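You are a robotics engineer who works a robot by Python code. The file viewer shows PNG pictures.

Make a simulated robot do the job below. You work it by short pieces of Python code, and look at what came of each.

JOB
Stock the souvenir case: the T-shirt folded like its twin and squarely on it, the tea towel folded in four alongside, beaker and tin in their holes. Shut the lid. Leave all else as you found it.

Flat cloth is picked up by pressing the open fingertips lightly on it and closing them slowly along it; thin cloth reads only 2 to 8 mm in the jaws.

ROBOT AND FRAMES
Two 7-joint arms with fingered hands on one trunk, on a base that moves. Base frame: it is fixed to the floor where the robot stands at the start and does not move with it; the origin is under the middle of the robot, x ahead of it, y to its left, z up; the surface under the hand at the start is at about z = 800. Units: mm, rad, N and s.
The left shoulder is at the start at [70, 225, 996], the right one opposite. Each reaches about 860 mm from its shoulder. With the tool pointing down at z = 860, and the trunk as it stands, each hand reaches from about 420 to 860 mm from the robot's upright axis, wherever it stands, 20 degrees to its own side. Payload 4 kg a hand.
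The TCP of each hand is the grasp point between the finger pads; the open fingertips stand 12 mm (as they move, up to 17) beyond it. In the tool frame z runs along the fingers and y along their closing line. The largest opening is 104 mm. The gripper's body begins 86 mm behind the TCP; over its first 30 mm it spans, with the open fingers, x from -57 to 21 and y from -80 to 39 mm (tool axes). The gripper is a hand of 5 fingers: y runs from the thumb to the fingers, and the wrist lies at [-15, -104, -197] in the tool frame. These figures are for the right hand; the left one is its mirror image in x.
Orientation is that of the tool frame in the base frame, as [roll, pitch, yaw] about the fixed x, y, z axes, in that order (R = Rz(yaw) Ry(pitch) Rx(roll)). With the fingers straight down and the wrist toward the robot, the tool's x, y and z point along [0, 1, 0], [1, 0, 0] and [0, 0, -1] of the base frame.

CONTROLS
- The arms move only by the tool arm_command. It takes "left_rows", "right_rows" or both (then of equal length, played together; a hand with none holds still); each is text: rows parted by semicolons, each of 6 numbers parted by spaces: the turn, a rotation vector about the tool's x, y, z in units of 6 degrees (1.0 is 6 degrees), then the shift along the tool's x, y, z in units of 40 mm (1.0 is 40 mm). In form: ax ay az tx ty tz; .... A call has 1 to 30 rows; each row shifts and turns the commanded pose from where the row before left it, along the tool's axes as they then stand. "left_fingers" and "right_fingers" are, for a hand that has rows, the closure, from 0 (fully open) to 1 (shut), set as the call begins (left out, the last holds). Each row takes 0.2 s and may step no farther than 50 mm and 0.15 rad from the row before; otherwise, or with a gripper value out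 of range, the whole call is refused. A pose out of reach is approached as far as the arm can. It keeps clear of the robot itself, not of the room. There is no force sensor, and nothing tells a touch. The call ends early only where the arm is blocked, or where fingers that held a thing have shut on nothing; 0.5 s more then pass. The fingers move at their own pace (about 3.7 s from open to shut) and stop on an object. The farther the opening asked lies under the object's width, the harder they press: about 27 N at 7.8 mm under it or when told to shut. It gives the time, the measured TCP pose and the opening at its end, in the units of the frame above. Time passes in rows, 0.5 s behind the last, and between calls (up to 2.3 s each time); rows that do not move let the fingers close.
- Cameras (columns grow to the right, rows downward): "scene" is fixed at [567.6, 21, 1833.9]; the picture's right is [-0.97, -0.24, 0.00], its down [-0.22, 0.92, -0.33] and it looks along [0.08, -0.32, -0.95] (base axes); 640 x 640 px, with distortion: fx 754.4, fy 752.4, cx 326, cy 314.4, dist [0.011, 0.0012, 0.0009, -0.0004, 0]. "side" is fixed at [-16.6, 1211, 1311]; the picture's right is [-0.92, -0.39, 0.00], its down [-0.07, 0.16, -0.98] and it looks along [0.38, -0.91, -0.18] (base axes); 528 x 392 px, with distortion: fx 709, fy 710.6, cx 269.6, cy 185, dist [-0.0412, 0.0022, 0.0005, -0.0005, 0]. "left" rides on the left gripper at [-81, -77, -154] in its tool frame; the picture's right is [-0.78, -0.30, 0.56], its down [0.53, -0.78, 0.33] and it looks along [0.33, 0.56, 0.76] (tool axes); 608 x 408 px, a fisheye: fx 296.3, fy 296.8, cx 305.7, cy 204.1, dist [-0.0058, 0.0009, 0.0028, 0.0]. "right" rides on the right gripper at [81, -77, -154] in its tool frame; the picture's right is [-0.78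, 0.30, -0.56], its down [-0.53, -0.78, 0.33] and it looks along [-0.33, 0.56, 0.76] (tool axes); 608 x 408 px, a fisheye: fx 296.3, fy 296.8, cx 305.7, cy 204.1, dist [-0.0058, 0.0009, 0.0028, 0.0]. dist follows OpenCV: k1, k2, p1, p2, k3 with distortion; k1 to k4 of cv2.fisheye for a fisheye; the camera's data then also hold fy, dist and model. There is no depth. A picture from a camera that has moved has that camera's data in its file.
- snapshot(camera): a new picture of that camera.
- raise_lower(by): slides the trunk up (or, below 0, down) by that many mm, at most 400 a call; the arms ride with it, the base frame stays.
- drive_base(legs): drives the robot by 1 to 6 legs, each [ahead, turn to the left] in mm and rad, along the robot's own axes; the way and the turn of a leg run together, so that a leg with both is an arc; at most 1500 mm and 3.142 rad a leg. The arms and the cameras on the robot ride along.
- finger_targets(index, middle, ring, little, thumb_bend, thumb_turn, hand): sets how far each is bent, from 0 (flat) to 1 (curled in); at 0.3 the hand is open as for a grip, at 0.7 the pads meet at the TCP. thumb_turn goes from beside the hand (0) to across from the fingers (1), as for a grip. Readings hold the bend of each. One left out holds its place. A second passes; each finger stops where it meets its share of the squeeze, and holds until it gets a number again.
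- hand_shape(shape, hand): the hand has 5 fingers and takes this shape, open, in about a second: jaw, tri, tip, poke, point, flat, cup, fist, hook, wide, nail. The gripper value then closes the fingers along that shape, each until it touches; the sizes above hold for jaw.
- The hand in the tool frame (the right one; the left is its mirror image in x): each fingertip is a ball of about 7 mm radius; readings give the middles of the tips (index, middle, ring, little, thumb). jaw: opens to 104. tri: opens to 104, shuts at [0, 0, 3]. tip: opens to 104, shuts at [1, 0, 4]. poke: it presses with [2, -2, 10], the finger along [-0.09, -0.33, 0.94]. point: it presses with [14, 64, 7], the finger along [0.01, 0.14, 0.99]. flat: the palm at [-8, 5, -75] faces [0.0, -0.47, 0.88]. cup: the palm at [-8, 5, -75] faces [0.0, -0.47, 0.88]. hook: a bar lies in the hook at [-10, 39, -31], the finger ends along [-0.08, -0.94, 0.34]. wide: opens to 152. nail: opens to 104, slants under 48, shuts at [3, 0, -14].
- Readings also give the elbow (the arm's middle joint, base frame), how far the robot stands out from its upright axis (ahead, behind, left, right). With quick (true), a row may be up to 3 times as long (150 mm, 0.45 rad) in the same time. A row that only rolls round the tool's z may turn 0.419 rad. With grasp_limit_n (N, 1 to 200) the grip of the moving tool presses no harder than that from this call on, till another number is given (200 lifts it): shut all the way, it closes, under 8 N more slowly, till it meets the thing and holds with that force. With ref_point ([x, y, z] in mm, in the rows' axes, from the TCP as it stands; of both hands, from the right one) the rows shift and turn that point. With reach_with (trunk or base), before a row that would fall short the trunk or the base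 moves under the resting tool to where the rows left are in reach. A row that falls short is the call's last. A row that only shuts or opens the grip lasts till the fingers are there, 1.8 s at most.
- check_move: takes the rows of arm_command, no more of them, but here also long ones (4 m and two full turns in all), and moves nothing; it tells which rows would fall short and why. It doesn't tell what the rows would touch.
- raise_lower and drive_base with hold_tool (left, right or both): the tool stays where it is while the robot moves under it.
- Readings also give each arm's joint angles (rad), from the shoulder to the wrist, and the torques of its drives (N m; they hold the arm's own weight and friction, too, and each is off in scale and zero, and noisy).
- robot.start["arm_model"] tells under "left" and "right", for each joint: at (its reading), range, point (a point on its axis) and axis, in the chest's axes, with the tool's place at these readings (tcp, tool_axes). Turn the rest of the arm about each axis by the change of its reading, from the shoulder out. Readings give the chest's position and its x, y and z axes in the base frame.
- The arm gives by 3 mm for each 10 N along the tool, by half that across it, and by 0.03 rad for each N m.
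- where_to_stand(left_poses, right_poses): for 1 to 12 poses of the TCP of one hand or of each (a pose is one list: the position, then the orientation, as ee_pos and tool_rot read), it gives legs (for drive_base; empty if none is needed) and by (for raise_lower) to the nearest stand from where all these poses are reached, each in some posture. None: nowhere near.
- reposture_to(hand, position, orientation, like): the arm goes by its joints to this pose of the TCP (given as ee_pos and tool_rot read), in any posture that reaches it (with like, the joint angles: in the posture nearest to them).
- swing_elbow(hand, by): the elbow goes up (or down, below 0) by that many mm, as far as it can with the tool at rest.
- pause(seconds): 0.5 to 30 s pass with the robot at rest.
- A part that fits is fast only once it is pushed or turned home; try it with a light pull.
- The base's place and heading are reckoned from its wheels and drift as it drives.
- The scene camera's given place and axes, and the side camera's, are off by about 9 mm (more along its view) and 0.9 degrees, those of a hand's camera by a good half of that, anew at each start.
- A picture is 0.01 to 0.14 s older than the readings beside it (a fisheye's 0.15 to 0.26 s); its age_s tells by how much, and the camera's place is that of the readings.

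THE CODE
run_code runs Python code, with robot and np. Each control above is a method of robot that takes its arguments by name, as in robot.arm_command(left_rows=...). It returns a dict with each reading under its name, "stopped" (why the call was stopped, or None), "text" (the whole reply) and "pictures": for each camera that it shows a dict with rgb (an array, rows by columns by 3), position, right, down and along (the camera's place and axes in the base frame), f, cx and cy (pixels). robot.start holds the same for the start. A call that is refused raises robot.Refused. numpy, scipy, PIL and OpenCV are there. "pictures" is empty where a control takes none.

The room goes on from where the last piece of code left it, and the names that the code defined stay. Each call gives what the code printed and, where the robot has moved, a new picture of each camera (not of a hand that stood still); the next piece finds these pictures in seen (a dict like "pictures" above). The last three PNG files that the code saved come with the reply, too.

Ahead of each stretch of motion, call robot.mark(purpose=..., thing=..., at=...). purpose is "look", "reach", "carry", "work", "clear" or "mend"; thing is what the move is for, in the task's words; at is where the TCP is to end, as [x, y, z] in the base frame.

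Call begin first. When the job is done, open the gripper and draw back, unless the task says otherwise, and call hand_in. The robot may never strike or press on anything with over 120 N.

Request:
begin()

```text
The code runs in /workdir/runs/start0.
clock: 0.0
left_ee_pos: [554.0, 69.0, 1161.8]
left_tool_rot: [-3.142, 0.0, 1.571]
left_width: 103.8
left_shape: jaw
left_bend: [0.3, 0.3, 0.3, 0.3, 0.3, 0.97]
left_fingertips: [[-6.4, 57.8, 3.1], [10.3, 59.2, 4.2], [26.8, 59.8, 0.0], [42.8, 57.6, -19.5], [-0.2, -58.9, 1.8]]
left_joint angles: [2.272, 0.335, -1.466, 1.244, 1.583, -1.703, 0.913]
left_joint torques: [15.49, 0.11, 3.97, -3.08, -0.61, 0.52, 0.11]
left_elbow: [312.0, 315.0, 1203.0]
right_ee_pos: [433.0, -394.9, 1233.0]
right_tool_rot: [3.142, 0.0, 1.573]
right_width: 103.8
right_shape: jaw
right_bend: [0.3, 0.3, 0.3, 0.3, 0.3, 0.97]
right_fingertips: [[6.7, 58.7, 2.5], [-10.8, 58.9, 4.1], [-27.3, 58.5, -0.1], [-43.1, 56.7, -18.7], [-0.4, -60.0, 2.2]]
right_joint angles: [2.78, 0.951, -1.861, 1.278, 1.829, -1.833, 0.311]
right_joint torques: [7.71, -10.41, 4.62, -1.8, -0.21, 0.79, -0.09]
right_elbow: [148.0, -483.0, 1188.0]
trunk travel left (down, up): [-491.0, 449.0]
robot x, y, heading: [-2.4, 0.2, -0.004]
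stands out: [630.0, 270.0, 390.0, 550.0]
chest position: [0.3, -0.3, 996.3]
chest axes: [[1.0, 0.0, -0.0001], [0.0, 1.0, 0.0001], [0.0001, -0.0001, 1.0]]
at 0 s; pictures: scene, right, left, side
```

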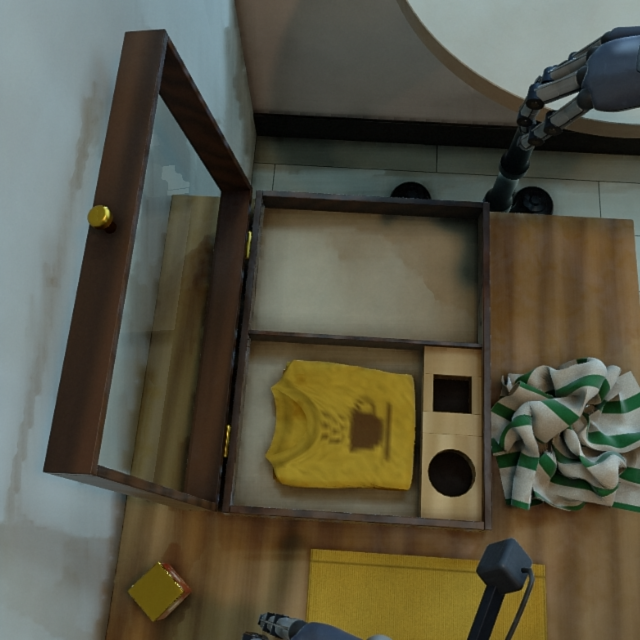

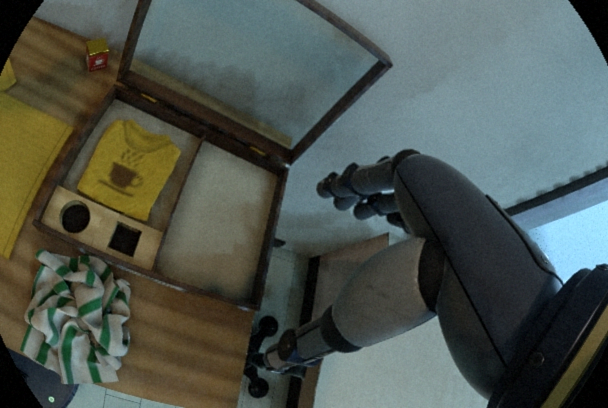

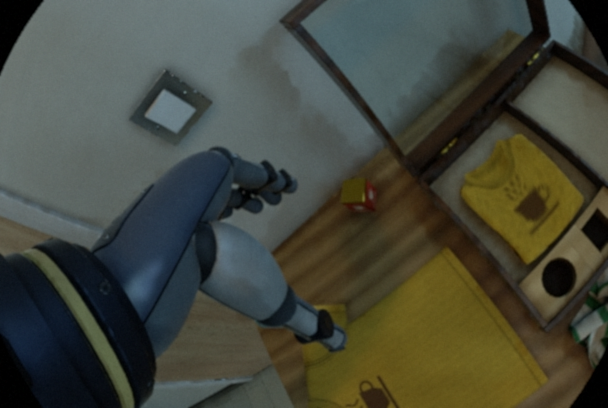

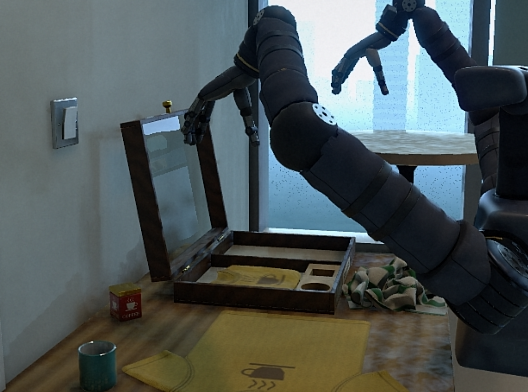

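```python
import cv2, numpy as np
from PIL import Image
print(robot.start.keys())
P=robot.start['pictures']
for k,v in P.items():
    print(k,{a:(b if a!='rgb' else b.shape) for a,b in v.items()})
print(robot.start['arm_model'])
def save(name,rgb,scale=2,crop=None,gain=1.0):
    im=rgb
    if crop: im=im[crop[1]:crop[3],crop[0]:crop[2]]
    im=np.clip(255*(im/255.0)**(1/gain),0,255).astype(np.uint8)
    im=cv2.resize(im,None,fx=scale,fy=scale,interpolation=cv2.INTER_CUBIC)
    Image.fromarray(im).save(name)
save('scene.png',P['scene']['rgb'],2,gain=1.4)
save('side.png',P['side']['rgb'],2.5,gain=1.4)
save('left.png',P['left']['rgb'],2,gain=1.4)
```

```text
dict_keys(['stopped', 'text', 'clock', 'left_ee_pos', 'left_tool_rot', 'left_width', 'left_shape', 'left_bend', 'left_fingertips', 'left_joint angles', 'left_joint torques', 'left_elbow', 'right_ee_pos', 'right_tool_rot', 'right_width', 'right_shape', 'right_bend', 'right_fingertips', 'right_joint angles', 'right_joint torques', 'right_elbow', 'trunk travel left (down, up)', 'robot x, y, heading', 'stands out', 'chest position', 'chest axes', 'pictures', 'arm_model'])
scene {'position': array([ 567.6,   21. , 1833.9]), 'right': array([-0.9719, -0.2355,  0.    ]), 'down': array([-0.2227,  0.9191, -0.3251]), 'along': array([ 0.0766, -0.316 , -0.9457]), 'f': 754.4, 'cx': 326.0, 'cy': 314.4, 'fy': 752.4, 'dist': array([ 0.011 ,  0.0012,  0.0009, -0.0004,  0.    ]), 'model': 'radial', 'age_s': 0.085, 'rgb': (640, 640, 3)}
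right {'position': array([ 355.2, -312.9, 1387. ]), 'right': array([ 0.2984, -0.7758,  0.5559]), 'down': array([-0.7764, -0.5361, -0.3315]), 'along': array([ 0.5551, -0.3326, -0.7623]), 'f': 296.3, 'cx': 305.7, 'cy': 204.1, 'fy': 296.8, 'dist': array([-0.0058,  0.0009,  0.0028,  0.    ]), 'model': 'fisheye', 'age_s': 0.228, 'rgb': (408, 608, 3)}
left {'position': array([ 477.1,  -12.4, 1316. ]), 'right': array([-0.2962, -0.7759, -0.557 ]), 'down': array([-0.7778,  0.5344, -0.3308]), 'along': array([ 0.5543,  0.3353, -0.7618]), 'f': 296.3, 'cx': 305.7, 'cy': 204.1, 'fy': 296.8, 'dist': array([-0.0058,  0.0009,  0.0028,  0.    ]), 'model': 'fisheye', 'age_s': 0.169, 'rgb': (408, 608, 3)}
side {'position': array([ -16.6, 1211. , 1311. ]), 'right': array([-0.9223, -0.3865,  0.    ]), 'down': array([-0.0685,  0.1634, -0.9842]), 'along': array([ 0.3804, -0.9077, -0.1772]), 'f': 709.0, 'cx': 269.6, 'cy': 185.0, 'fy': 710.6, 'dist': array([-0.0412,  0.0022,  0.0005, -0.0005,  0.    ]), 'model': 'radial', 'age_s': 0.091, 'rgb': (392, 528, 3)}
{'left': {'at': [2.27312, 0.33563, -1.46695, 1.2439, 1.58249, -1.70431, 0.91228], 'range': [[-1.15192, 2.96706], [-0.40143, 2.56563], [-2.56563, 2.56563], [0.03491, 2.51327], [-2.86234, 2.86234], [-2.00713, 2.00713], [-3.00197, 3.00197]], 'point': [[69.9, 155.1, 0.1], [69.9, 225.1, 0.1], [141.2, 257.7, 60.4], [311.3, 315.0, 207.2], [363.9, 249.6, 263.6], [449.3, 84.4, 363.0], [482.3, 84.4, 319.1]], 'axis': [[0.0, -1.0, 0.0001], [-0.6462, 0.0001, 0.7632], [-0.7206, -0.3294, -0.6101], [0.6687, -0.098, -0.737], [-0.4047, 0.7835, -0.4714], [-0.6314, -0.6124, -0.4757], [-0.6017, -0.0001, 0.7987]], 'slides': [False, False, False, False, False, False, False], 'tcp': [553.7, 69.4, 165.8], 'tool_axes': [[-0.0006, 1.0, -0.0003], [1.0, 0.0006, -0.0002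], [-0.0002, -0.0003, -1.0]]}, 'right': {'at': [2.78083, 0.9519, -1.85982, 1.27671, 1.82893, -1.83312, 0.31032], 'range': [[-1.15192, 2.96706], [-0.40143, 2.56563], [-2.56563, 2.56563], [0.03491, 2.51327], [-2.86234, 2.86234], [-2.00713, 2.00713], [-3.00197, 3.00197]], 'point': [[69.9, -154.9, 0.1], [69.9, -224.9, 0.1], [90.1, -305.5, 53.9], [148.3, -482.5, 191.9], [206.4, -472.0, 274.0], [328.3, -409.5, 434.3], [361.4, -409.5, 390.3]], 'axis': [[0.0, -1.0, 0.0001], [0.9357, 0.0, -0.3529], [0.2047, -0.8144, 0.5429], [-0.8149, 0.1654, 0.5554], [0.5782, 0.2962, 0.7602], [0.2455, -0.9517, 0.1842], [0.6015, 0.0006, -0.7989]], 'slides': [False, False, False, False, False, False, False], 'tcp': [432.6, -394.4, 237.0], 'tool_axes': [[-0.0016, 1.0, -0.0005], [1.0, 0.0016, -0.0004], [-0.0004, -0.0005, -1.0]]}}
at 0 s; pictures: scene.png, side.png, left.png
```

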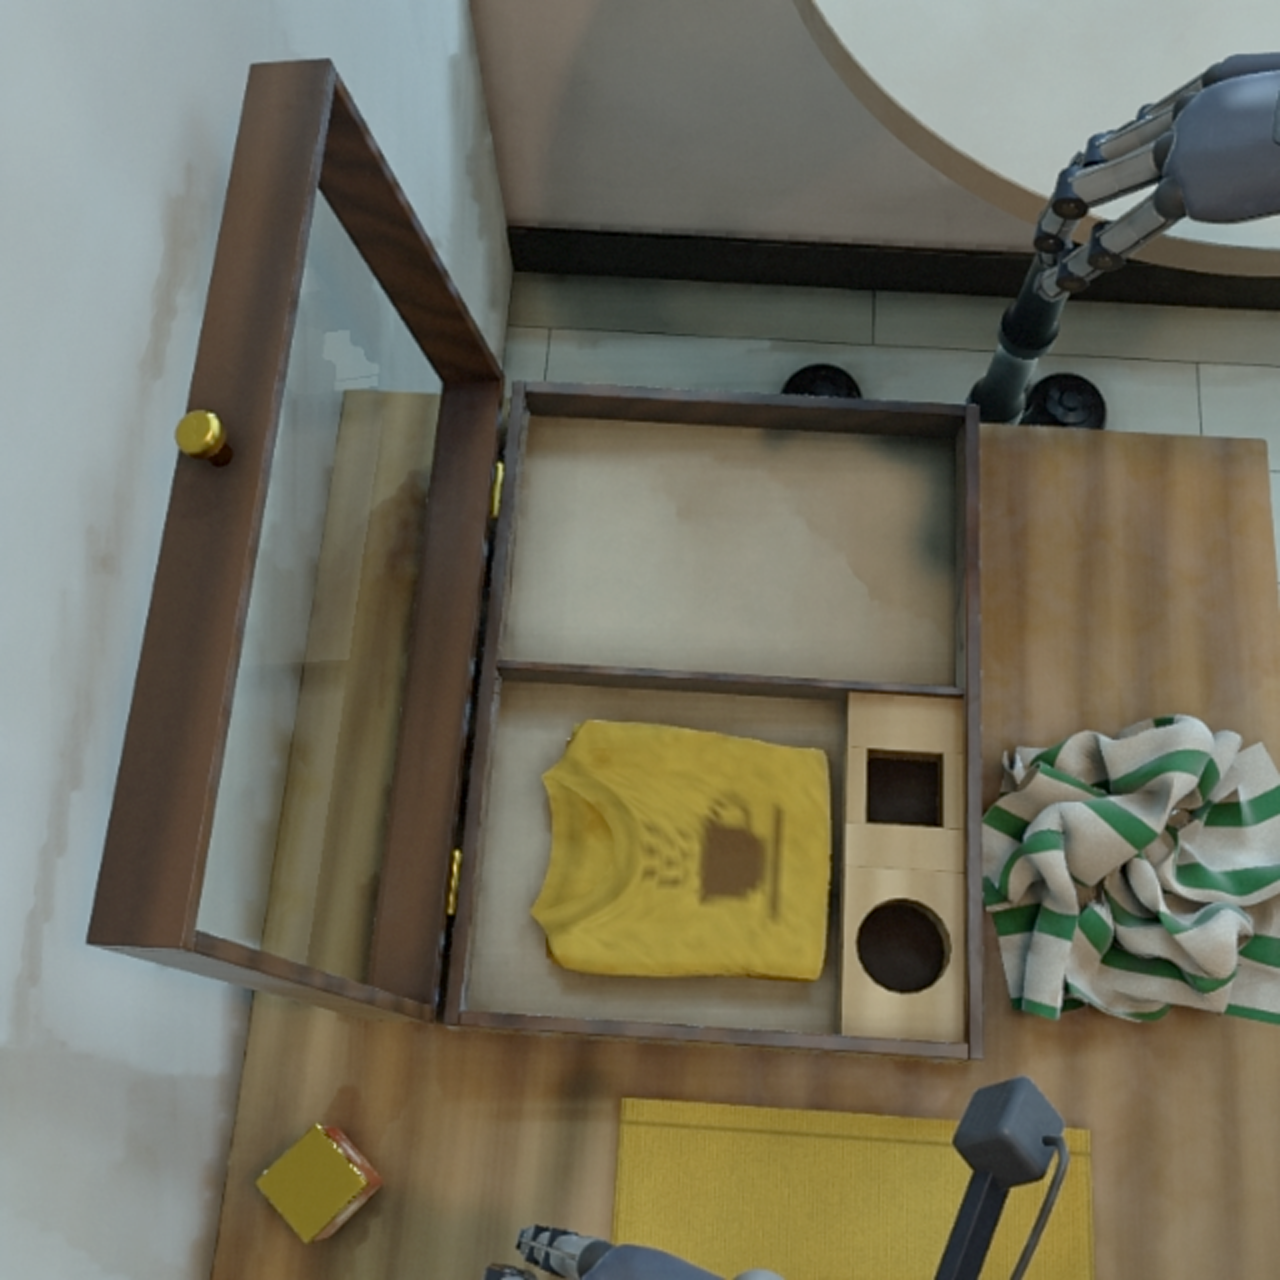

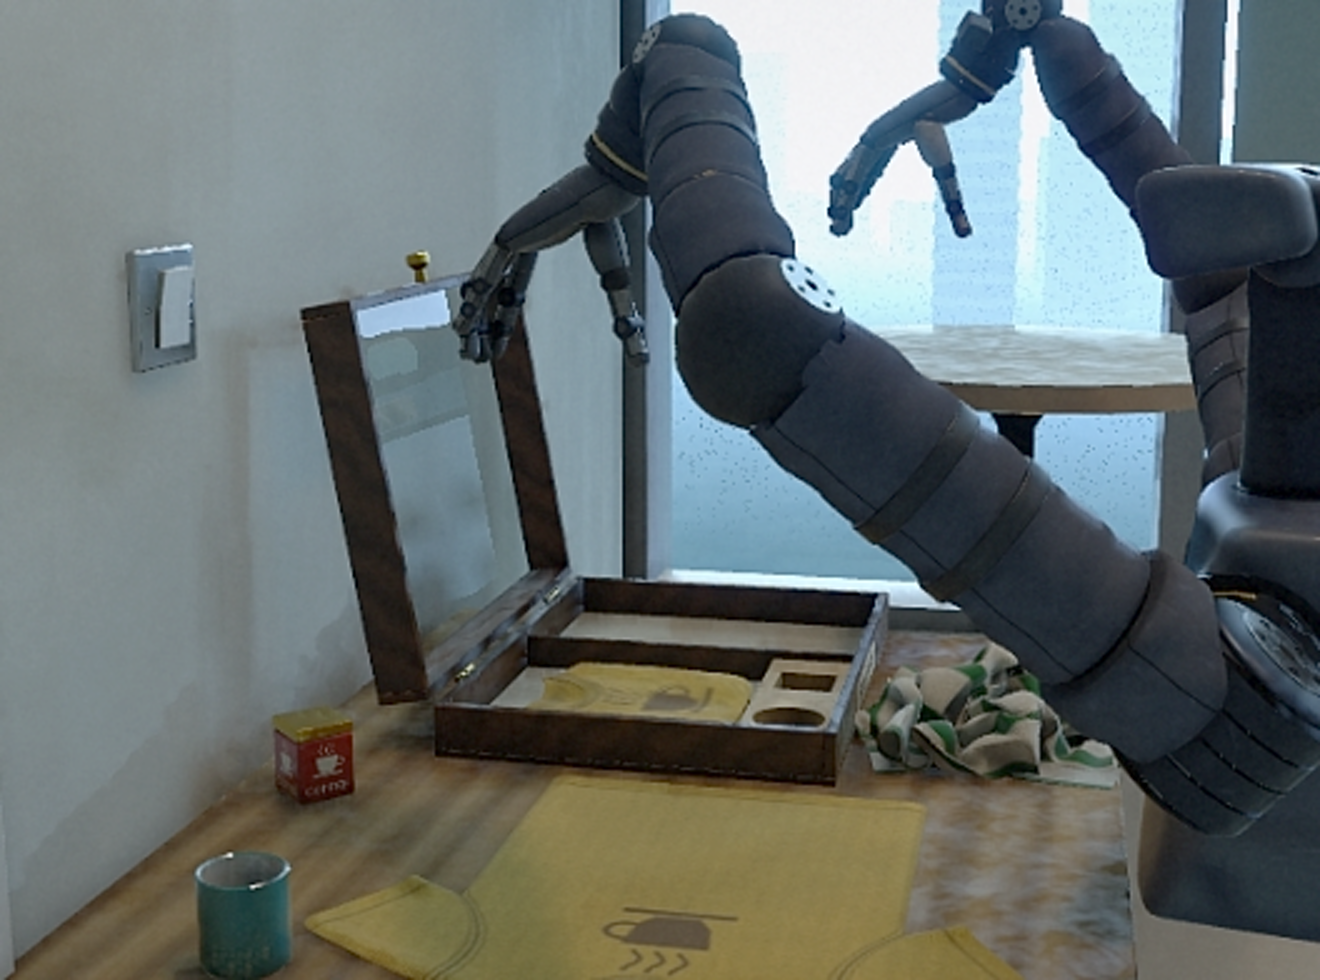

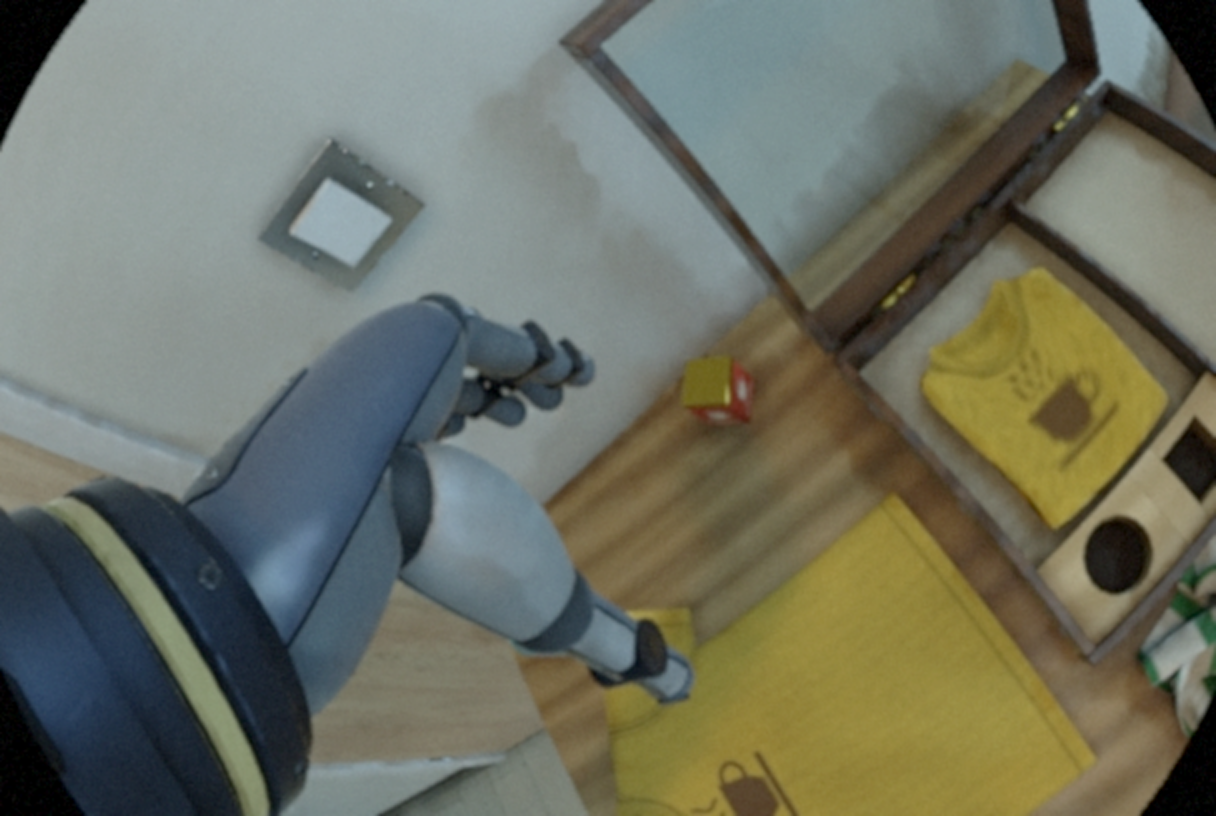

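```python
def proj(c,X):
    X=np.asarray(X,float); sh=X.shape[:-1]
    d=X.reshape(-1,3)-c['position']
    x=d@c['right']; y=d@c['down']; z=d@c['along']
    k=c['dist']
    if c['model']=='fisheye':
        r=np.hypot(x,y); th=np.arctan2(r,z)
        td=th*(1+k[0]*th**2+k[1]*th**4+k[2]*th**6+k[3]*th**8)
        u=td*x/np.maximum(r,1e-9); v=td*y/np.maximum(r,1e-9)
    else:
        a=x/z;b=y/z;r2=a*a+b*b
        f=1+k[0]*r2+k[1]*r2**2+k[4]*r2**3
        u=a*f+2*k[2]*a*b+k[3]*(r2+2*a*a); v=b*f+k[2]*(r2+2*b*b)+2*k[3]*a*b
        u=np.where(z>0,u,1e3)
    return np.stack([c['f']*u+c['cx'],c['fy']*v+c['cy']],-1).reshape(*sh,2)
def ray(c,uv):
    K=np.array([[c['f'],0,c['cx']],[0,c['fy'],c['cy']],[0,0,1]])
    if c['model']=='fisheye':
        u=(uv[0]-c['cx'])/c['f']; v=(uv[1]-c['cy'])/c['fy']; td=np.hypot(u,v); th=td;k=c['dist']
        for _ in range(20): th=td/(1+k[0]*th**2+k[1]*th**4+k[2]*th**6+k[3]*th**8)
        d=np.array([np.sin(th)*u/td,np.sin(th)*v/td,np.cos(th)])
    else:
        p=cv2.undistortPoints(np.array([[uv]],float),K,np.array(c['dist']))[0,0]; d=np.array([p[0],p[1],1.])
    w=d[0]*c['right']+d[1]*c['down']+d[2]*c['along']
    return w/np.linalg.norm(w)
def onz(c,uv,z):
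    r=ray(c,uv); return c['position']+r*(z-c['position'][2])/r[2]
def tri(obs):
    A=np.zeros((3,3));b=np.zeros(3)
    for c,uv in obs:
        r=ray(c,uv);M=np.eye(3)-np.outer(r,r);A+=M;b+=M@c['position']
    X=np.linalg.solve(A,b)
    return X,[round(float(np.linalg.norm(np.cross(X-c['position'],ray(c,uv)))),1) for c,uv in obs]
def ortho(c,z=800,xr=(200,1000),yr=(-700,700),s=1.0,gain=1.4,grid=100,name=None):
    # picture: up=+x, left=+y
    xs=np.arange(xr[1],xr[0],-1/s); ys=np.arange(yr[1],yr[0],-1/s)
    Y,X=np.meshgrid(ys,xs)
    uv=proj(c,np.stack([X,Y,np.full_like(X,z)],-1)).astype(np.float32)
    im=cv2.remap(c['rgb'],uv[...,0],uv[...,1],cv2.INTER_CUBIC)
    im=np.clip(255*(im/255.0)**(1/gain),0,255).astype(np.uint8)
    if grid:
        ov=im.copy()
        for x in range(int(np.ceil(xr[0]/grid))*grid,xr[1]+1,grid):
            r=int(round((xr[1]-x)*s)); cv2.line(ov,(0,r),(im.shape[1],r),(0,255,255),1)
        for y in range(int(np.ceil(yr[0]/grid))*grid,yr[1]+1,grid):
            q=int(round((yr[1]-y)*s)); cv2.line(ov,(q,0),(q,im.shape[0]),(0,255,255),1)
        im=cv2.addWeighted(ov,0.3,im,0.7,0)
        for x in range(int(np.ceil(xr[0]/grid))*grid,xr[1]+1,grid):
            r=int(round((xr[1]-x)*s)); cv2.putText(im,str(x),(2,r-2),0,0.45,(255,255,255),1)
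        for y in range(int(np.ceil(yr[0]/grid))*grid,yr[1]+1,grid):
            q=int(round((yr[1]-y)*s)); cv2.putText(im,str(y),(q+2,12),0,0.45,(255,255,255),1)
    if name: Image.fromarray(im).save(name)
    return im
ortho(P['scene'],name='o1.png');ortho(P['left'],name='o2.png');ortho(P['side'],name='o3.png')
```

```text
at 0 s; pictures: o1.png, o2.png, o3.png
```

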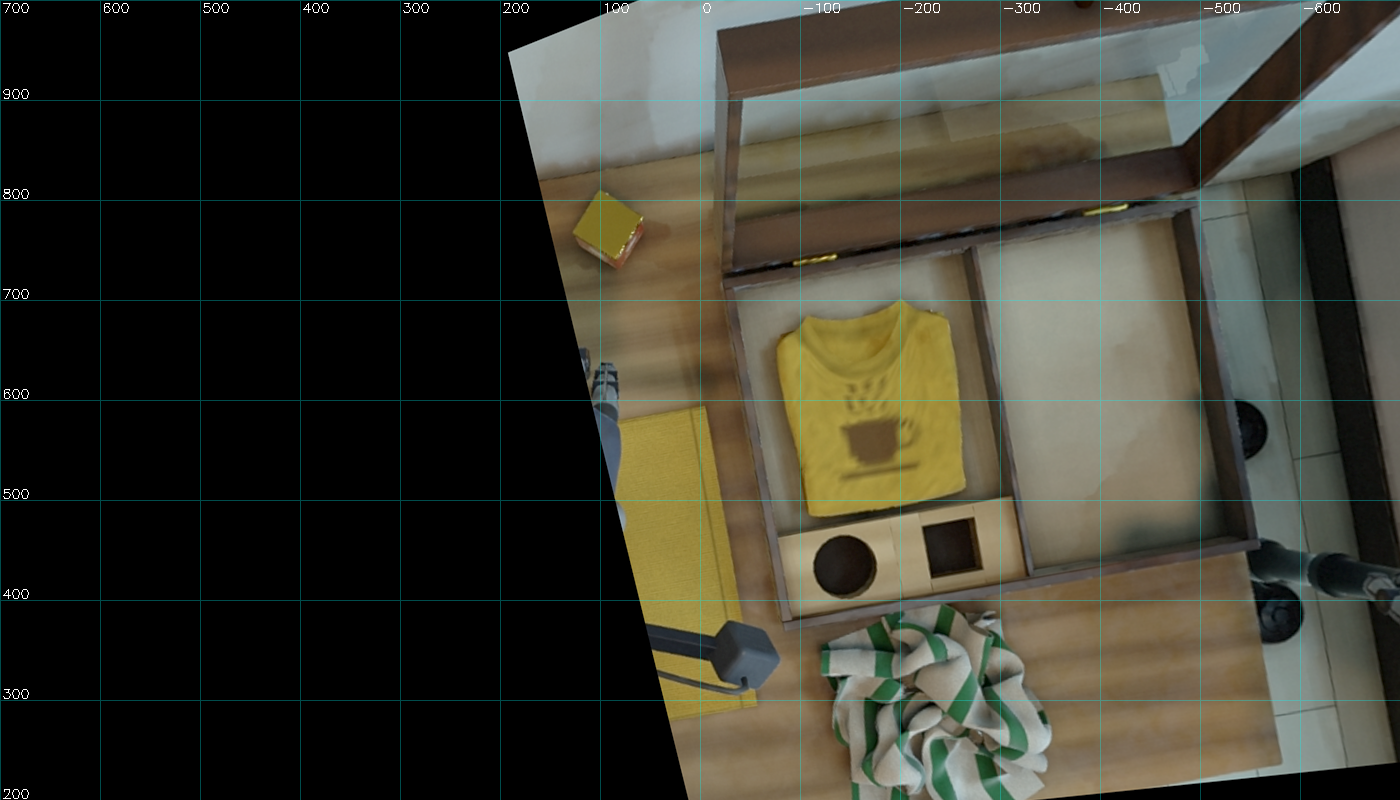

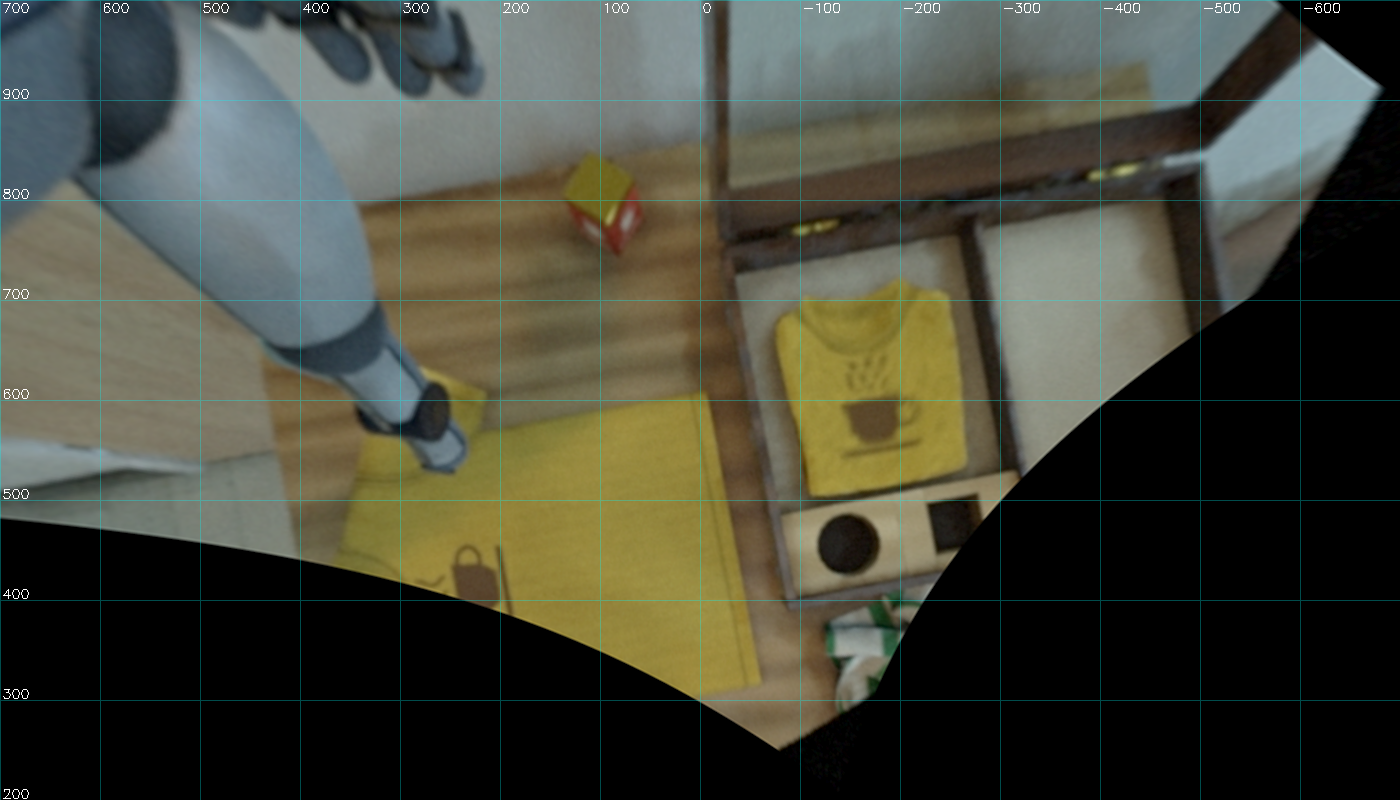

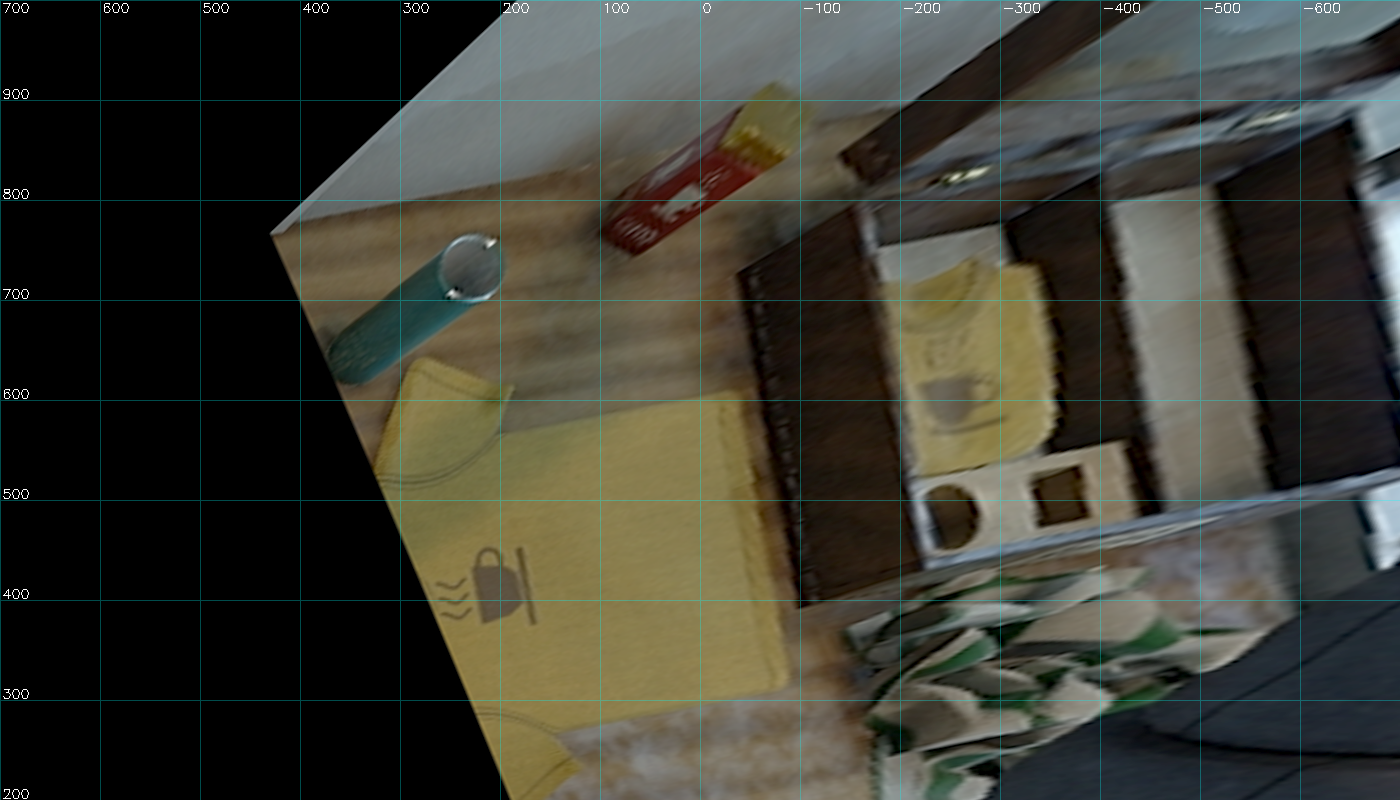

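```python
def avg(cam,n=4):
    ims=[]
    for i in range(n):
        r=robot.snapshot(camera=cam); c=r['pictures'][cam]; ims.append(c['rgb'].astype(float))
    c=dict(c); c['rgb']=np.mean(ims,0).astype(np.uint8); return c
A0={k:avg(k,4) for k in ['scene','side','left','right']}
def zoom(c,crop,scale,name,gain=1.4,step=20,pts=None):
    x0,y0,x1,y1=crop
    im=c['rgb'][y0:y1,x0:x1]
    im=np.clip(255*(im/255.0)**(1/gain),0,255).astype(np.uint8)
    im=cv2.resize(im,None,fx=scale,fy=scale,interpolation=cv2.INTER_CUBIC)
    for x in range((x0//step+1)*step,x1,step):
        q=int((x-x0+0.5)*scale); cv2.line(im,(q,0),(q,8),(255,255,0),1); cv2.putText(im,str(x),(q-12,20),0,0.4,(255,255,0),1)
    for y in range((y0//step+1)*step,y1,step):
        q=int((y-y0+0.5)*scale); cv2.line(im,(0,q),(8,q),(255,255,0),1); cv2.putText(im,str(y),(10,q+4),0,0.4,(255,255,0),1)
    if pts is not None:
        for p in pts:
            cv2.circle(im,(int((p[0]-x0+0.5)*scale),int((p[1]-y0+0.5)*scale)),3,(255,0,0),1)
    Image.fromarray(im).save(name)
zoom(A0['right'],(0,0,400,408),3,'a.png')
zoom(A0['scene'],(220,330,520,540),4,'b.png')
zoom(A0['side'],(60,220,460,392),3.5,'c.png')
```

```text
at 0 s; pictures: a.png, b.png, c.png
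```

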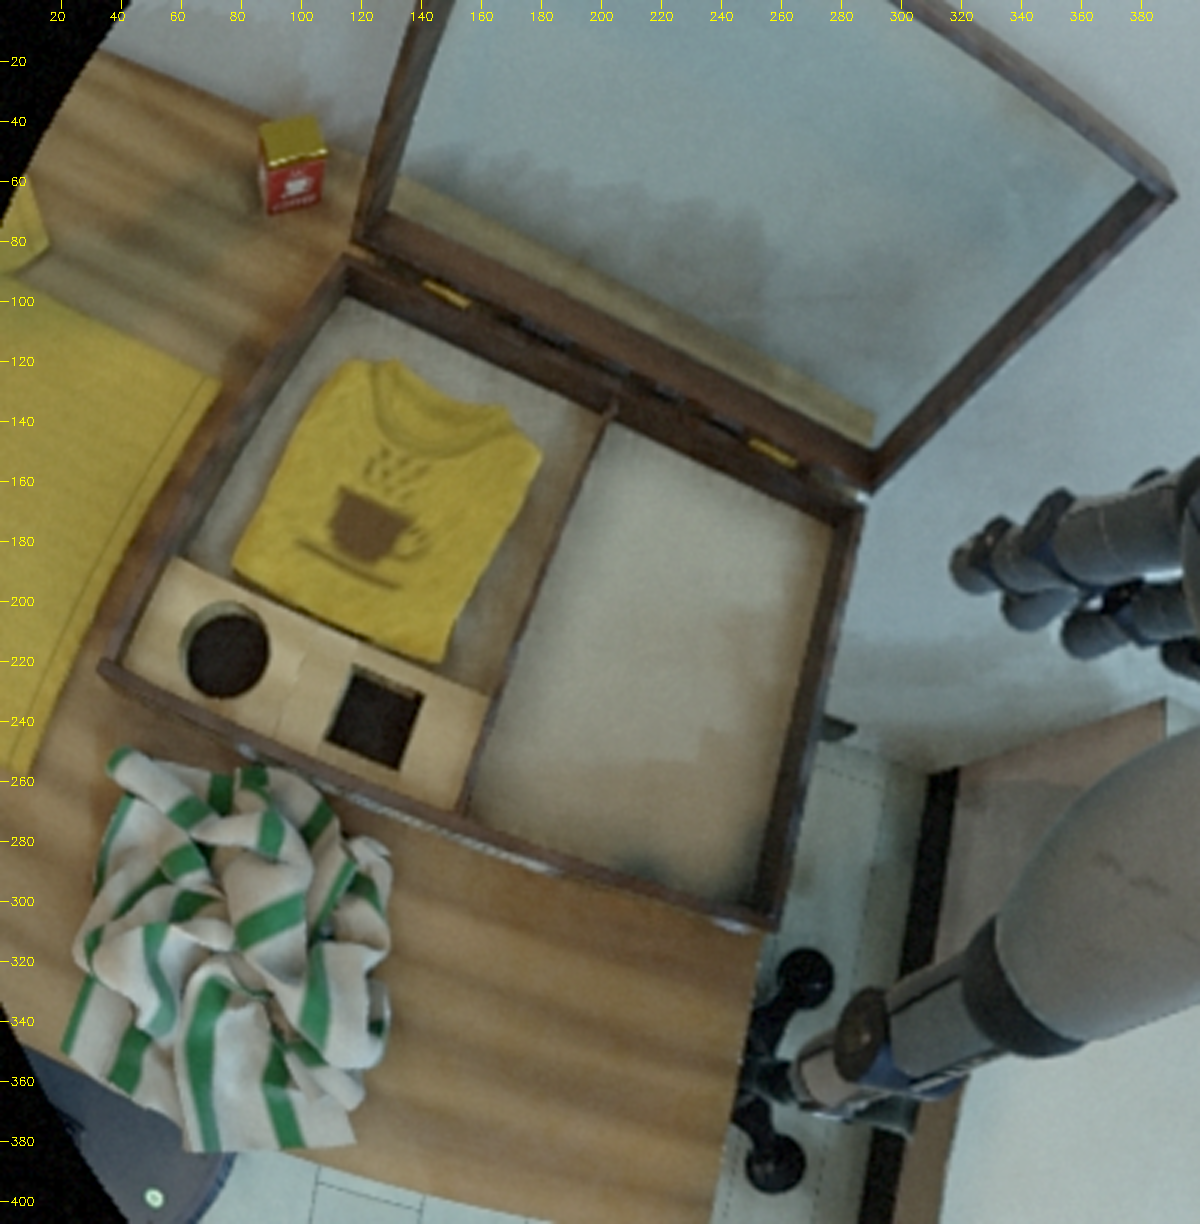

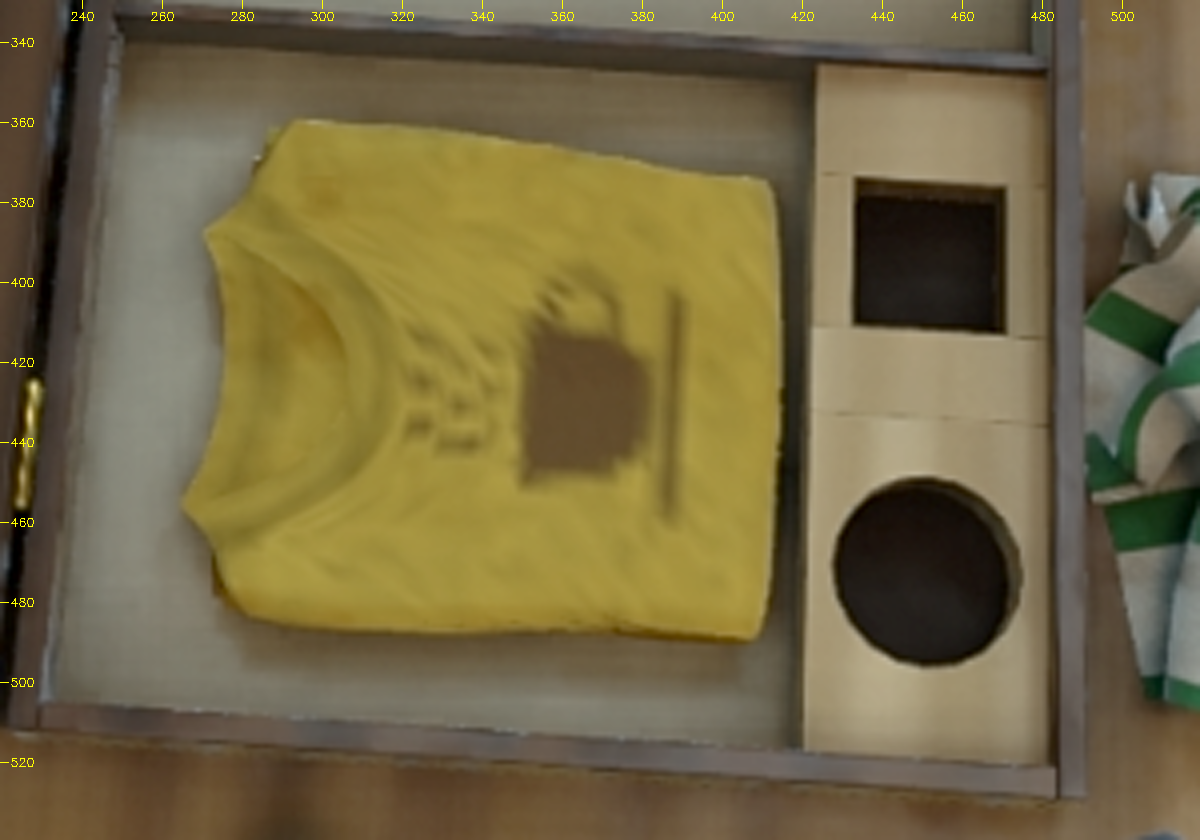

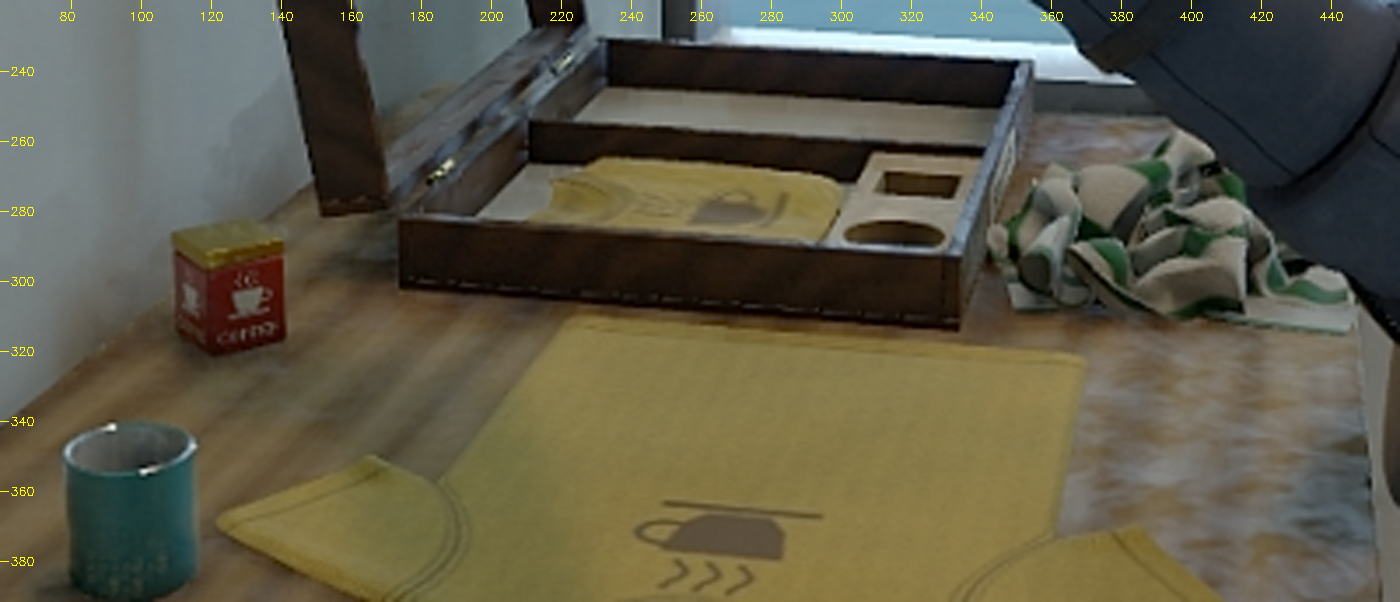

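```python
from scipy.optimize import least_squares
from scipy.spatial.transform import Rotation as Rot
def zb(x,y): return (x/4+220-.5,y/4+330-.5)
def z2(x,y): return (x/2-.5,y/2-.5)
def za(x,y): return (x/3-.5,y/3-.5)
def zc(x,y): return (x/3.5+60-.5,y/3.5+220-.5)
OB={
'cFL':dict(scene=zb(1084,797),right=za(97,667),left=z2(1092,662),side=zc(962,255)),
'cBL':dict(scene=zb(8,726),right=za(345,252),left=z2(836,355),side=zc(399,216)),
'cBR':dict(scene=z2(514,382),right=za(866,507),left=z2(1107,82),side=zc(596,38)),
'cFR':dict(scene=z2(978,405),right=za(778,930),side=zc(1033,61)),
'hL':dict(scene=zb(28,445),right=za(446,293),left=z2(899,292),side=zc(441,172)),
'hR':dict(scene=z2(498,490),right=za(773,452),left=z2(1066,119),side=zc(564,62)),
'round':dict(scene=zb(927,572),right=za(225,649),left=z2(1119,555),side=zc(893,233)),
'sqBL':dict(scene=zb(854,326),right=za(355,665),side=zc(874,193)),
'sqBR':dict(scene=zb(855,177),right=za(426,693),side=zc(885,170),left=z2(1195,417)),
'sqFR':dict(scene=zb(1006,185),right=za(402,771),side=zc(961,175)),
'sqFL':dict(scene=zb(1006,334),right=za(324,738),side=zc(954,199)),
'rackBR':dict(scene=zb(817,65),right=za(489,695),side=zc(872,152)),
'rackBL':dict(scene=zb(803,748),right=za(176,556),left=z2(1039,569)),
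'hemF':dict(scene=z2(622,1098),right=za(221,381),left=z2(893,494),side=zc(567,318)),
'hemN':dict(scene=z2(1090,1130),left=z2(1096,762),side=zc(1085,355)),
'tin':dict(scene=z2(312,1183),right=za(293,138),left=z2(708,380),side=zc(228,237)),
'sleeveF':dict(right=za(48,244),left=z2(690,609),side=zc(374,456)),
'saucerT':dict(scene=zb(672,405),right=za(350,562),left=z2(1090,435)),
'collarR':dict(scene=zb(205,235),right=za(503,406),left=z2(1000,281)),
'collarL':dict(scene=zb(181,502),right=za(394,360),left=z2(930,349)),
'lidTR':dict(scene=z2(331,59),right=za(1179,197)),
'lidTL':dict(scene=z2(192,948),left=z2(560,41),side=(352/2.5-.5,301/2.5-.5)),
'knob':dict(scene=z2(200,433),side=(418/2.5-.5,258/2.5-.5)),
'tblBR':dict(scene=z2(345,391),right=za(874,412),left=z2(1020,60)),
}
def adj(c,p):
    c=dict(c); R=Rot.from_rotvec(p[3:6]).as_matrix()
    c['position']=c['position']+p[:3]
    for k in ['right','down','along']: c[k]=R@c[k]
    return c
cams=['scene','side','left','right']; names=list(OB)
X0=np.array([tri([(A0[k],uv) for k,uv in OB[n].items()])[0] for n in names])
def res(v):
    out=[]; C={k:adj(A0[k],v[6*i:6*i+6]) for i,k in enumerate(cams)}; X=v[24:].reshape(-1,3)
    for n,x in zip(names,X):
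        for k,uv in OB[n].items(): out+=list((proj(C[k],x)-uv)/0.7)
    for i,k in enumerate(cams):
        s=1 if i<2 else 0.55
        out+=list(v[6*i:6*i+3]/(6*s))+list(v[6*i+3:6*i+6]/(0.009*s))
    d=dict(zip(names,X))
    for a,b in [('cFL','cBL'),('cFL','cBR'),('cFL','cFR'),('hL','hR'),('hemF','hemN'),('hemF','sleeveF'),('hemF','tblBR'),('round','rackBR'),('round','rackBL')]: out.append((d[a][2]-d[b][2])/1.0)
    return np.array(out)
s=least_squares(res,np.r_[np.zeros(24),X0.ravel()],loss='soft_l1')
for i,k in enumerate(cams): print(k,s.x[6*i:6*i+3].round(1),np.degrees(s.x[6*i+3:6*i+6]).round(2))
PT=dict(zip(names,s.x[24:].reshape(-1,3)))
for n,x0 in zip(names,X0): print(n,PT[n].round(1),x0.round(0))
print(np.sqrt(np.mean(s.fun**2)))
ADJ={k:s.x[6*i:6*i+6] for i,k in enumerate(cams)}
```

```text
scene [ 5.6 -1.1 -5.8] [-0.29 -0.15  0.65]
side [-1.5  3.3  1.5] [ 0.04 -0.15 -0.02]
left [-9.  -2.1  9.4] [-0.28 -0.14  0.02]
right [ 3.2  1.3 -3.1] [-0.26  0.04 -0.31]
cFL [390.4 -86.8 850.5] [388. -82. 850.]
cBL [721.4 -25.7 850.8] [718. -22. 854.]
cBR [ 804.2 -472.2  850.3] [ 800. -466.  850.]
cFR [ 473.7 -536.1  850.5] [ 468. -530.  854.]
hL [ 740.4 -110.7  853. ] [ 736. -106.  855.]
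hR [ 791.  -385.1  853.2] [ 786. -378.  855.]
round [ 449.  -145.4  837.8] [ 447. -140.  838.]
sqBL [ 488.1 -219.7  836.1] [ 483. -215.  838.]
sqBR [ 497.9 -268.6  837.1] [ 496. -263.  837.]
sqFR [ 448.5 -279.2  836.6] [ 443. -275.  838.]
sqFL [ 438.7 -228.6  836.5] [ 433. -224.  838.]
rackBR [ 518.9 -303.9  837.9] [ 513. -299.  840.]
rackBL [476.7 -82.  837.8] [475. -77. 837.]
hemF [601.5  -9.5 809.7] [598.  -4. 812.]
hemN [308.2 -64.8 809.7] [308. -58. 811.]
tin [768.4  83.9 865.8] [765.  87. 868.]
sleeveF [599.3 208.4 810.2] [598. 211. 813.]
saucerT [ 541.5 -179.   832.6] [ 539. -174.  833.]
collarR [ 706.7 -198.   826.7] [ 700. -192.  834.]
collarL [ 691.1 -108.5  820.5] [ 685. -103.  828.]
lidTR [ 868.9 -461.8 1186.5] [ 853. -456. 1195.]
lidTL [ 779.3  -12.  1194.1] [ 776.   -7. 1190.]
knob [ 850.5 -231.4 1209.1] [ 846. -232. 1206.]
tblBR [ 935.1 -453.9  809.6] [ 927. -446.  812.]
1.0309520706119746
at 0 s; pictures: none, as the robot has not moved
```

```python
TH=np.radians(10.5); U=np.array([np.cos(TH),np.sin(TH),0]); V=np.array([-np.sin(TH),np.cos(TH),0]); Z=np.array([0,0,1.])
def W(u,v,z): return u*U+v*V+z*Z
def T(p): p=np.asarray(p,float); return np.array([p@U,p@V,p[2]])
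for n in names: print(n,T(PT[n]).round(1))
AM=robot.start['arm_model']
def fk(side,q,allpts=False):
    m=AM[side]; R=np.eye(3); t=np.zeros(3); pts=[];ax=[]
    for i in range(7):
        a=R@np.array(m['axis'][i]); a/=np.linalg.norm(a); p=R@np.array(m['point'][i])+t
        pts.append(p);ax.append(a)
        th=q[i]-m['at'][i]; K=np.array([[0,-a[2],a[1]],[a[2],0,-a[0]],[-a[1],a[0],0]])
        Ri=np.eye(3)+np.sin(th)*K+(1-np.cos(th))*K@K
        R=Ri@R; t=Ri@(t-p)+p
    p=R@np.array(m['tcp'])+t; Rt=R@np.array(m['tool_axes']).T
    return (p,Rt,np.array(pts),np.array(ax)) if allpts else (p,Rt)
def ik(side,p,Rt,q0,it=60):
    rg=np.array(AM[side]['range']); q=np.array(q0,float); mid=rg.mean(1); hw=(rg[:,1]-rg[:,0])/2
    for k in range(it):
        pp,RR,pts,ax=fk(side,q,True)
        e=np.r_[(p-pp)/300,Rot.from_matrix(Rt@RR.T).as_rotvec()]
        J=np.r_[np.cross(ax,pp-pts).T/300,ax.T]
        Jp=J.T@np.linalg.inv(J@J.T+1e-4*np.eye(6))
        n=(q-mid)/hw; g=-n**7/hw
        dq=Jp@e+(np.eye(7)-Jp@J)@g*(0.3 if k<it-8 else 0)
        mx=np.abs(dq).max()
        if mx>0.3: dq*=0.3/mx
        q=np.clip(q+dq,rg[:,0],rg[:,1])
    pp,RR,pts,ax=fk(side,q,True)
    err=np.linalg.norm(p-pp)+300*np.linalg.norm(Rot.from_matrix(Rt@RR.T).as_rotvec())
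    return q,err,np.minimum(q-rg[:,0],rg[:,1]-q).min(),pts
R0=np.array([[0,1,0],[1,0,0],[0,0,-1.]]).T
def Rz(a): return Rot.from_euler('z',a,degrees=True).as_matrix()
def ori(yaw=0,pitch=0,roll=0):
    # yaw from the table's u axis (left +); pitch + : fingers point ahead (wrist lower); roll + : fingers point to the left
    return Rz(10.5+yaw)@Rot.from_euler('y',-pitch,degrees=True).as_matrix()@Rot.from_euler('x',roll,degrees=True).as_matrix()@R0
def feas(side,p,Rt,base=(0,0,0),cz=996,q0=None):
    Rb=Rz(base[2]); pc=Rb.T@(p-np.array([base[0],base[1],cz]))
    return ik(side,pc,Rb.T@Rt,AM[side]['at'] if q0 is None else q0)
tests=[('left',W(357,245,820),ori()),('right',W(357,-100,820),ori()),('left',W(330,245,825),ori(0,35)),('right',W(330,-100,825),ori(0,35)),
('left',W(520,245,990),ori()),('right',W(520,-100,990),ori()),('left',W(350,245,990),ori()),('right',W(350,-100,990),ori()),('left',W(540,245,825),ori(0,-30)),('right',W(540,-100,825),ori(0,-30)),
('right',W(240,-290,850),ori()),('left',W(660,-200,1030),ori(0,0,-20)),('right',W(660,-340,1030),ori(0,0,20)),('left',W(480,-200,850),ori(0,30,-20)),('right',W(480,-340,850),ori(0,30,20))]
for base in [(0,0,0),(-120,0,0)]:
  for cz in [996,1150,1300]:
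    print(base,cz,[ ('%.2f'%m if e<2 else 'X') for s_,p,R in tests for q,e,m,_ in [feas(s_,p,R,base,cz)]])
```

```text
cFL [ 368.1 -156.5  850.5]
cBL [ 704.7 -156.7  850.8]
cBR [ 704.7 -610.9  850.3]
cFR [ 368.1 -613.4  850.5]
hL [ 707.8 -243.8  853. ]
hR [ 707.6 -522.8  853.2]
round [ 415.  -224.8  837.8]
sqBL [ 439.9 -305.   836.1]
sqBR [ 440.6 -354.8  837.1]
sqFR [ 390.1 -356.3  836.6]
sqFL [ 389.7 -304.7  836.5]
rackBR [ 454.8 -393.4  837.9]
rackBL [ 453.7 -167.5  837.8]
hemF [ 589.7 -118.9  809.7]
hemN [ 291.2 -119.8  809.7]
tin [770.8 -57.6 865.8]
sleeveF [627.3  95.7 810.2]
saucerT [ 499.8 -274.7  832.6]
collarR [ 658.8 -323.5  826.7]
collarL [ 659.7 -232.6  820.5]
lidTR [ 770.2 -612.4 1186.5]
lidTL [ 764.1 -153.8 1194.1]
knob [ 794.1 -382.5 1209.1]
tblBR [ 836.7 -616.7  809.6]
(0, 0, 0) 996 ['X', '0.06', 'X', 'X', '0.40', '0.69', '0.01', '0.27', '0.47', '0.60', 'X', '0.42', '0.76', '0.32', '0.34']
(0, 0, 0) 1150 ['X', '0.17', 'X', '0.13', '0.26', '0.62', 'X', '0.05', '0.75', '0.59', 'X', '0.52', '0.96', '0.39', '0.53']
(0, 0, 0) 1300 ['0.29', '0.52', '0.48', '0.59', '0.33', '0.68', 'X', '0.12', '0.89', '0.47', '0.16', '0.51', '0.93', '0.48', '0.04']
(-120, 0, 0) 996 ['0.09', '0.43', 'X', '0.05', '0.55', '0.63', '0.29', '0.59', '0.50', 'X', '0.04', 'X', 'X', '0.52', '0.78']
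(-120, 0, 0) 1150 ['0.20', '0.51', '0.10', '0.32', '0.70', '0.69', '0.07', '0.41', '0.74', 'X', '0.10', 'X', 'X', '0.49', '0.96']
(-120, 0, 0) 1300 ['0.54', '0.74', '0.59', '0.75', '0.76', '0.67', '0.15', '0.47', '0.70', 'X', '0.41', 'X', 'X', '0.37', '1.10']
at 0 s; pictures: none, as the robot has not moved
```

```python
def fix(c,k): return adj(c,ADJ[k]) if k in ('scene','side') else c
def top(c,z=808,ur=(100,850),vr=(-650,400),s=1.2,gain=1.4,grid=50,name=None,pts=None):
    xs=np.arange(ur[1],ur[0],-1/s); ys=np.arange(vr[1],vr[0],-1/s)
    Y,X=np.meshgrid(ys,xs)
    Pw=X[...,None]*U+Y[...,None]*V+z*Z
    uv=proj(c,Pw).astype(np.float32)
    im=cv2.remap(c['rgb'],uv[...,0],uv[...,1],cv2.INTER_CUBIC)
    im=np.clip(255*(im/255.0)**(1/gain),0,255).astype(np.uint8)
    if grid:
        ov=im.copy(); gu=range(int(np.ceil(ur[0]/grid))*grid,ur[1]+1,grid); gv=range(int(np.ceil(vr[0]/grid))*grid,vr[1]+1,grid)
        for x in gu: r=int(round((ur[1]-x)*s)); cv2.line(ov,(0,r),(im.shape[1],r),(0,255,255),1)
        for y in gv: q=int(round((vr[1]-y)*s)); cv2.line(ov,(q,0),(q,im.shape[0]),(0,255,255),1)
        im=cv2.addWeighted(ov,0.22,im,0.78,0)
        for x in gu: r=int(round((ur[1]-x)*s)); cv2.putText(im,str(x),(2,r-2),0,0.42,(255,255,255),1)
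        for y in gv: q=int(round((vr[1]-y)*s)); cv2.putText(im,str(y),(q+2,12),0,0.42,(255,255,255),1)
    if pts is not None:
        for p in pts: cv2.circle(im,(int(round((vr[1]-p[1])*s)),int(round((ur[1]-p[0])*s))),4,(255,0,0),1)
    if name: Image.fromarray(im).save(name)
    return im
top(fix(A0['scene'],'scene'),826,(350,730),(-420,-130),3,grid=20,name='a.png')
top(adj(A0['left'],ADJ['left']),809,(250,850),(-160,400),1.8,name='b.png')
top(fix(A0['side'],'side'),809,(100,850),(-160,400),1.5,name='c.png')
```

```text
at 0 s; pictures: a.png, b.png, c.png
```

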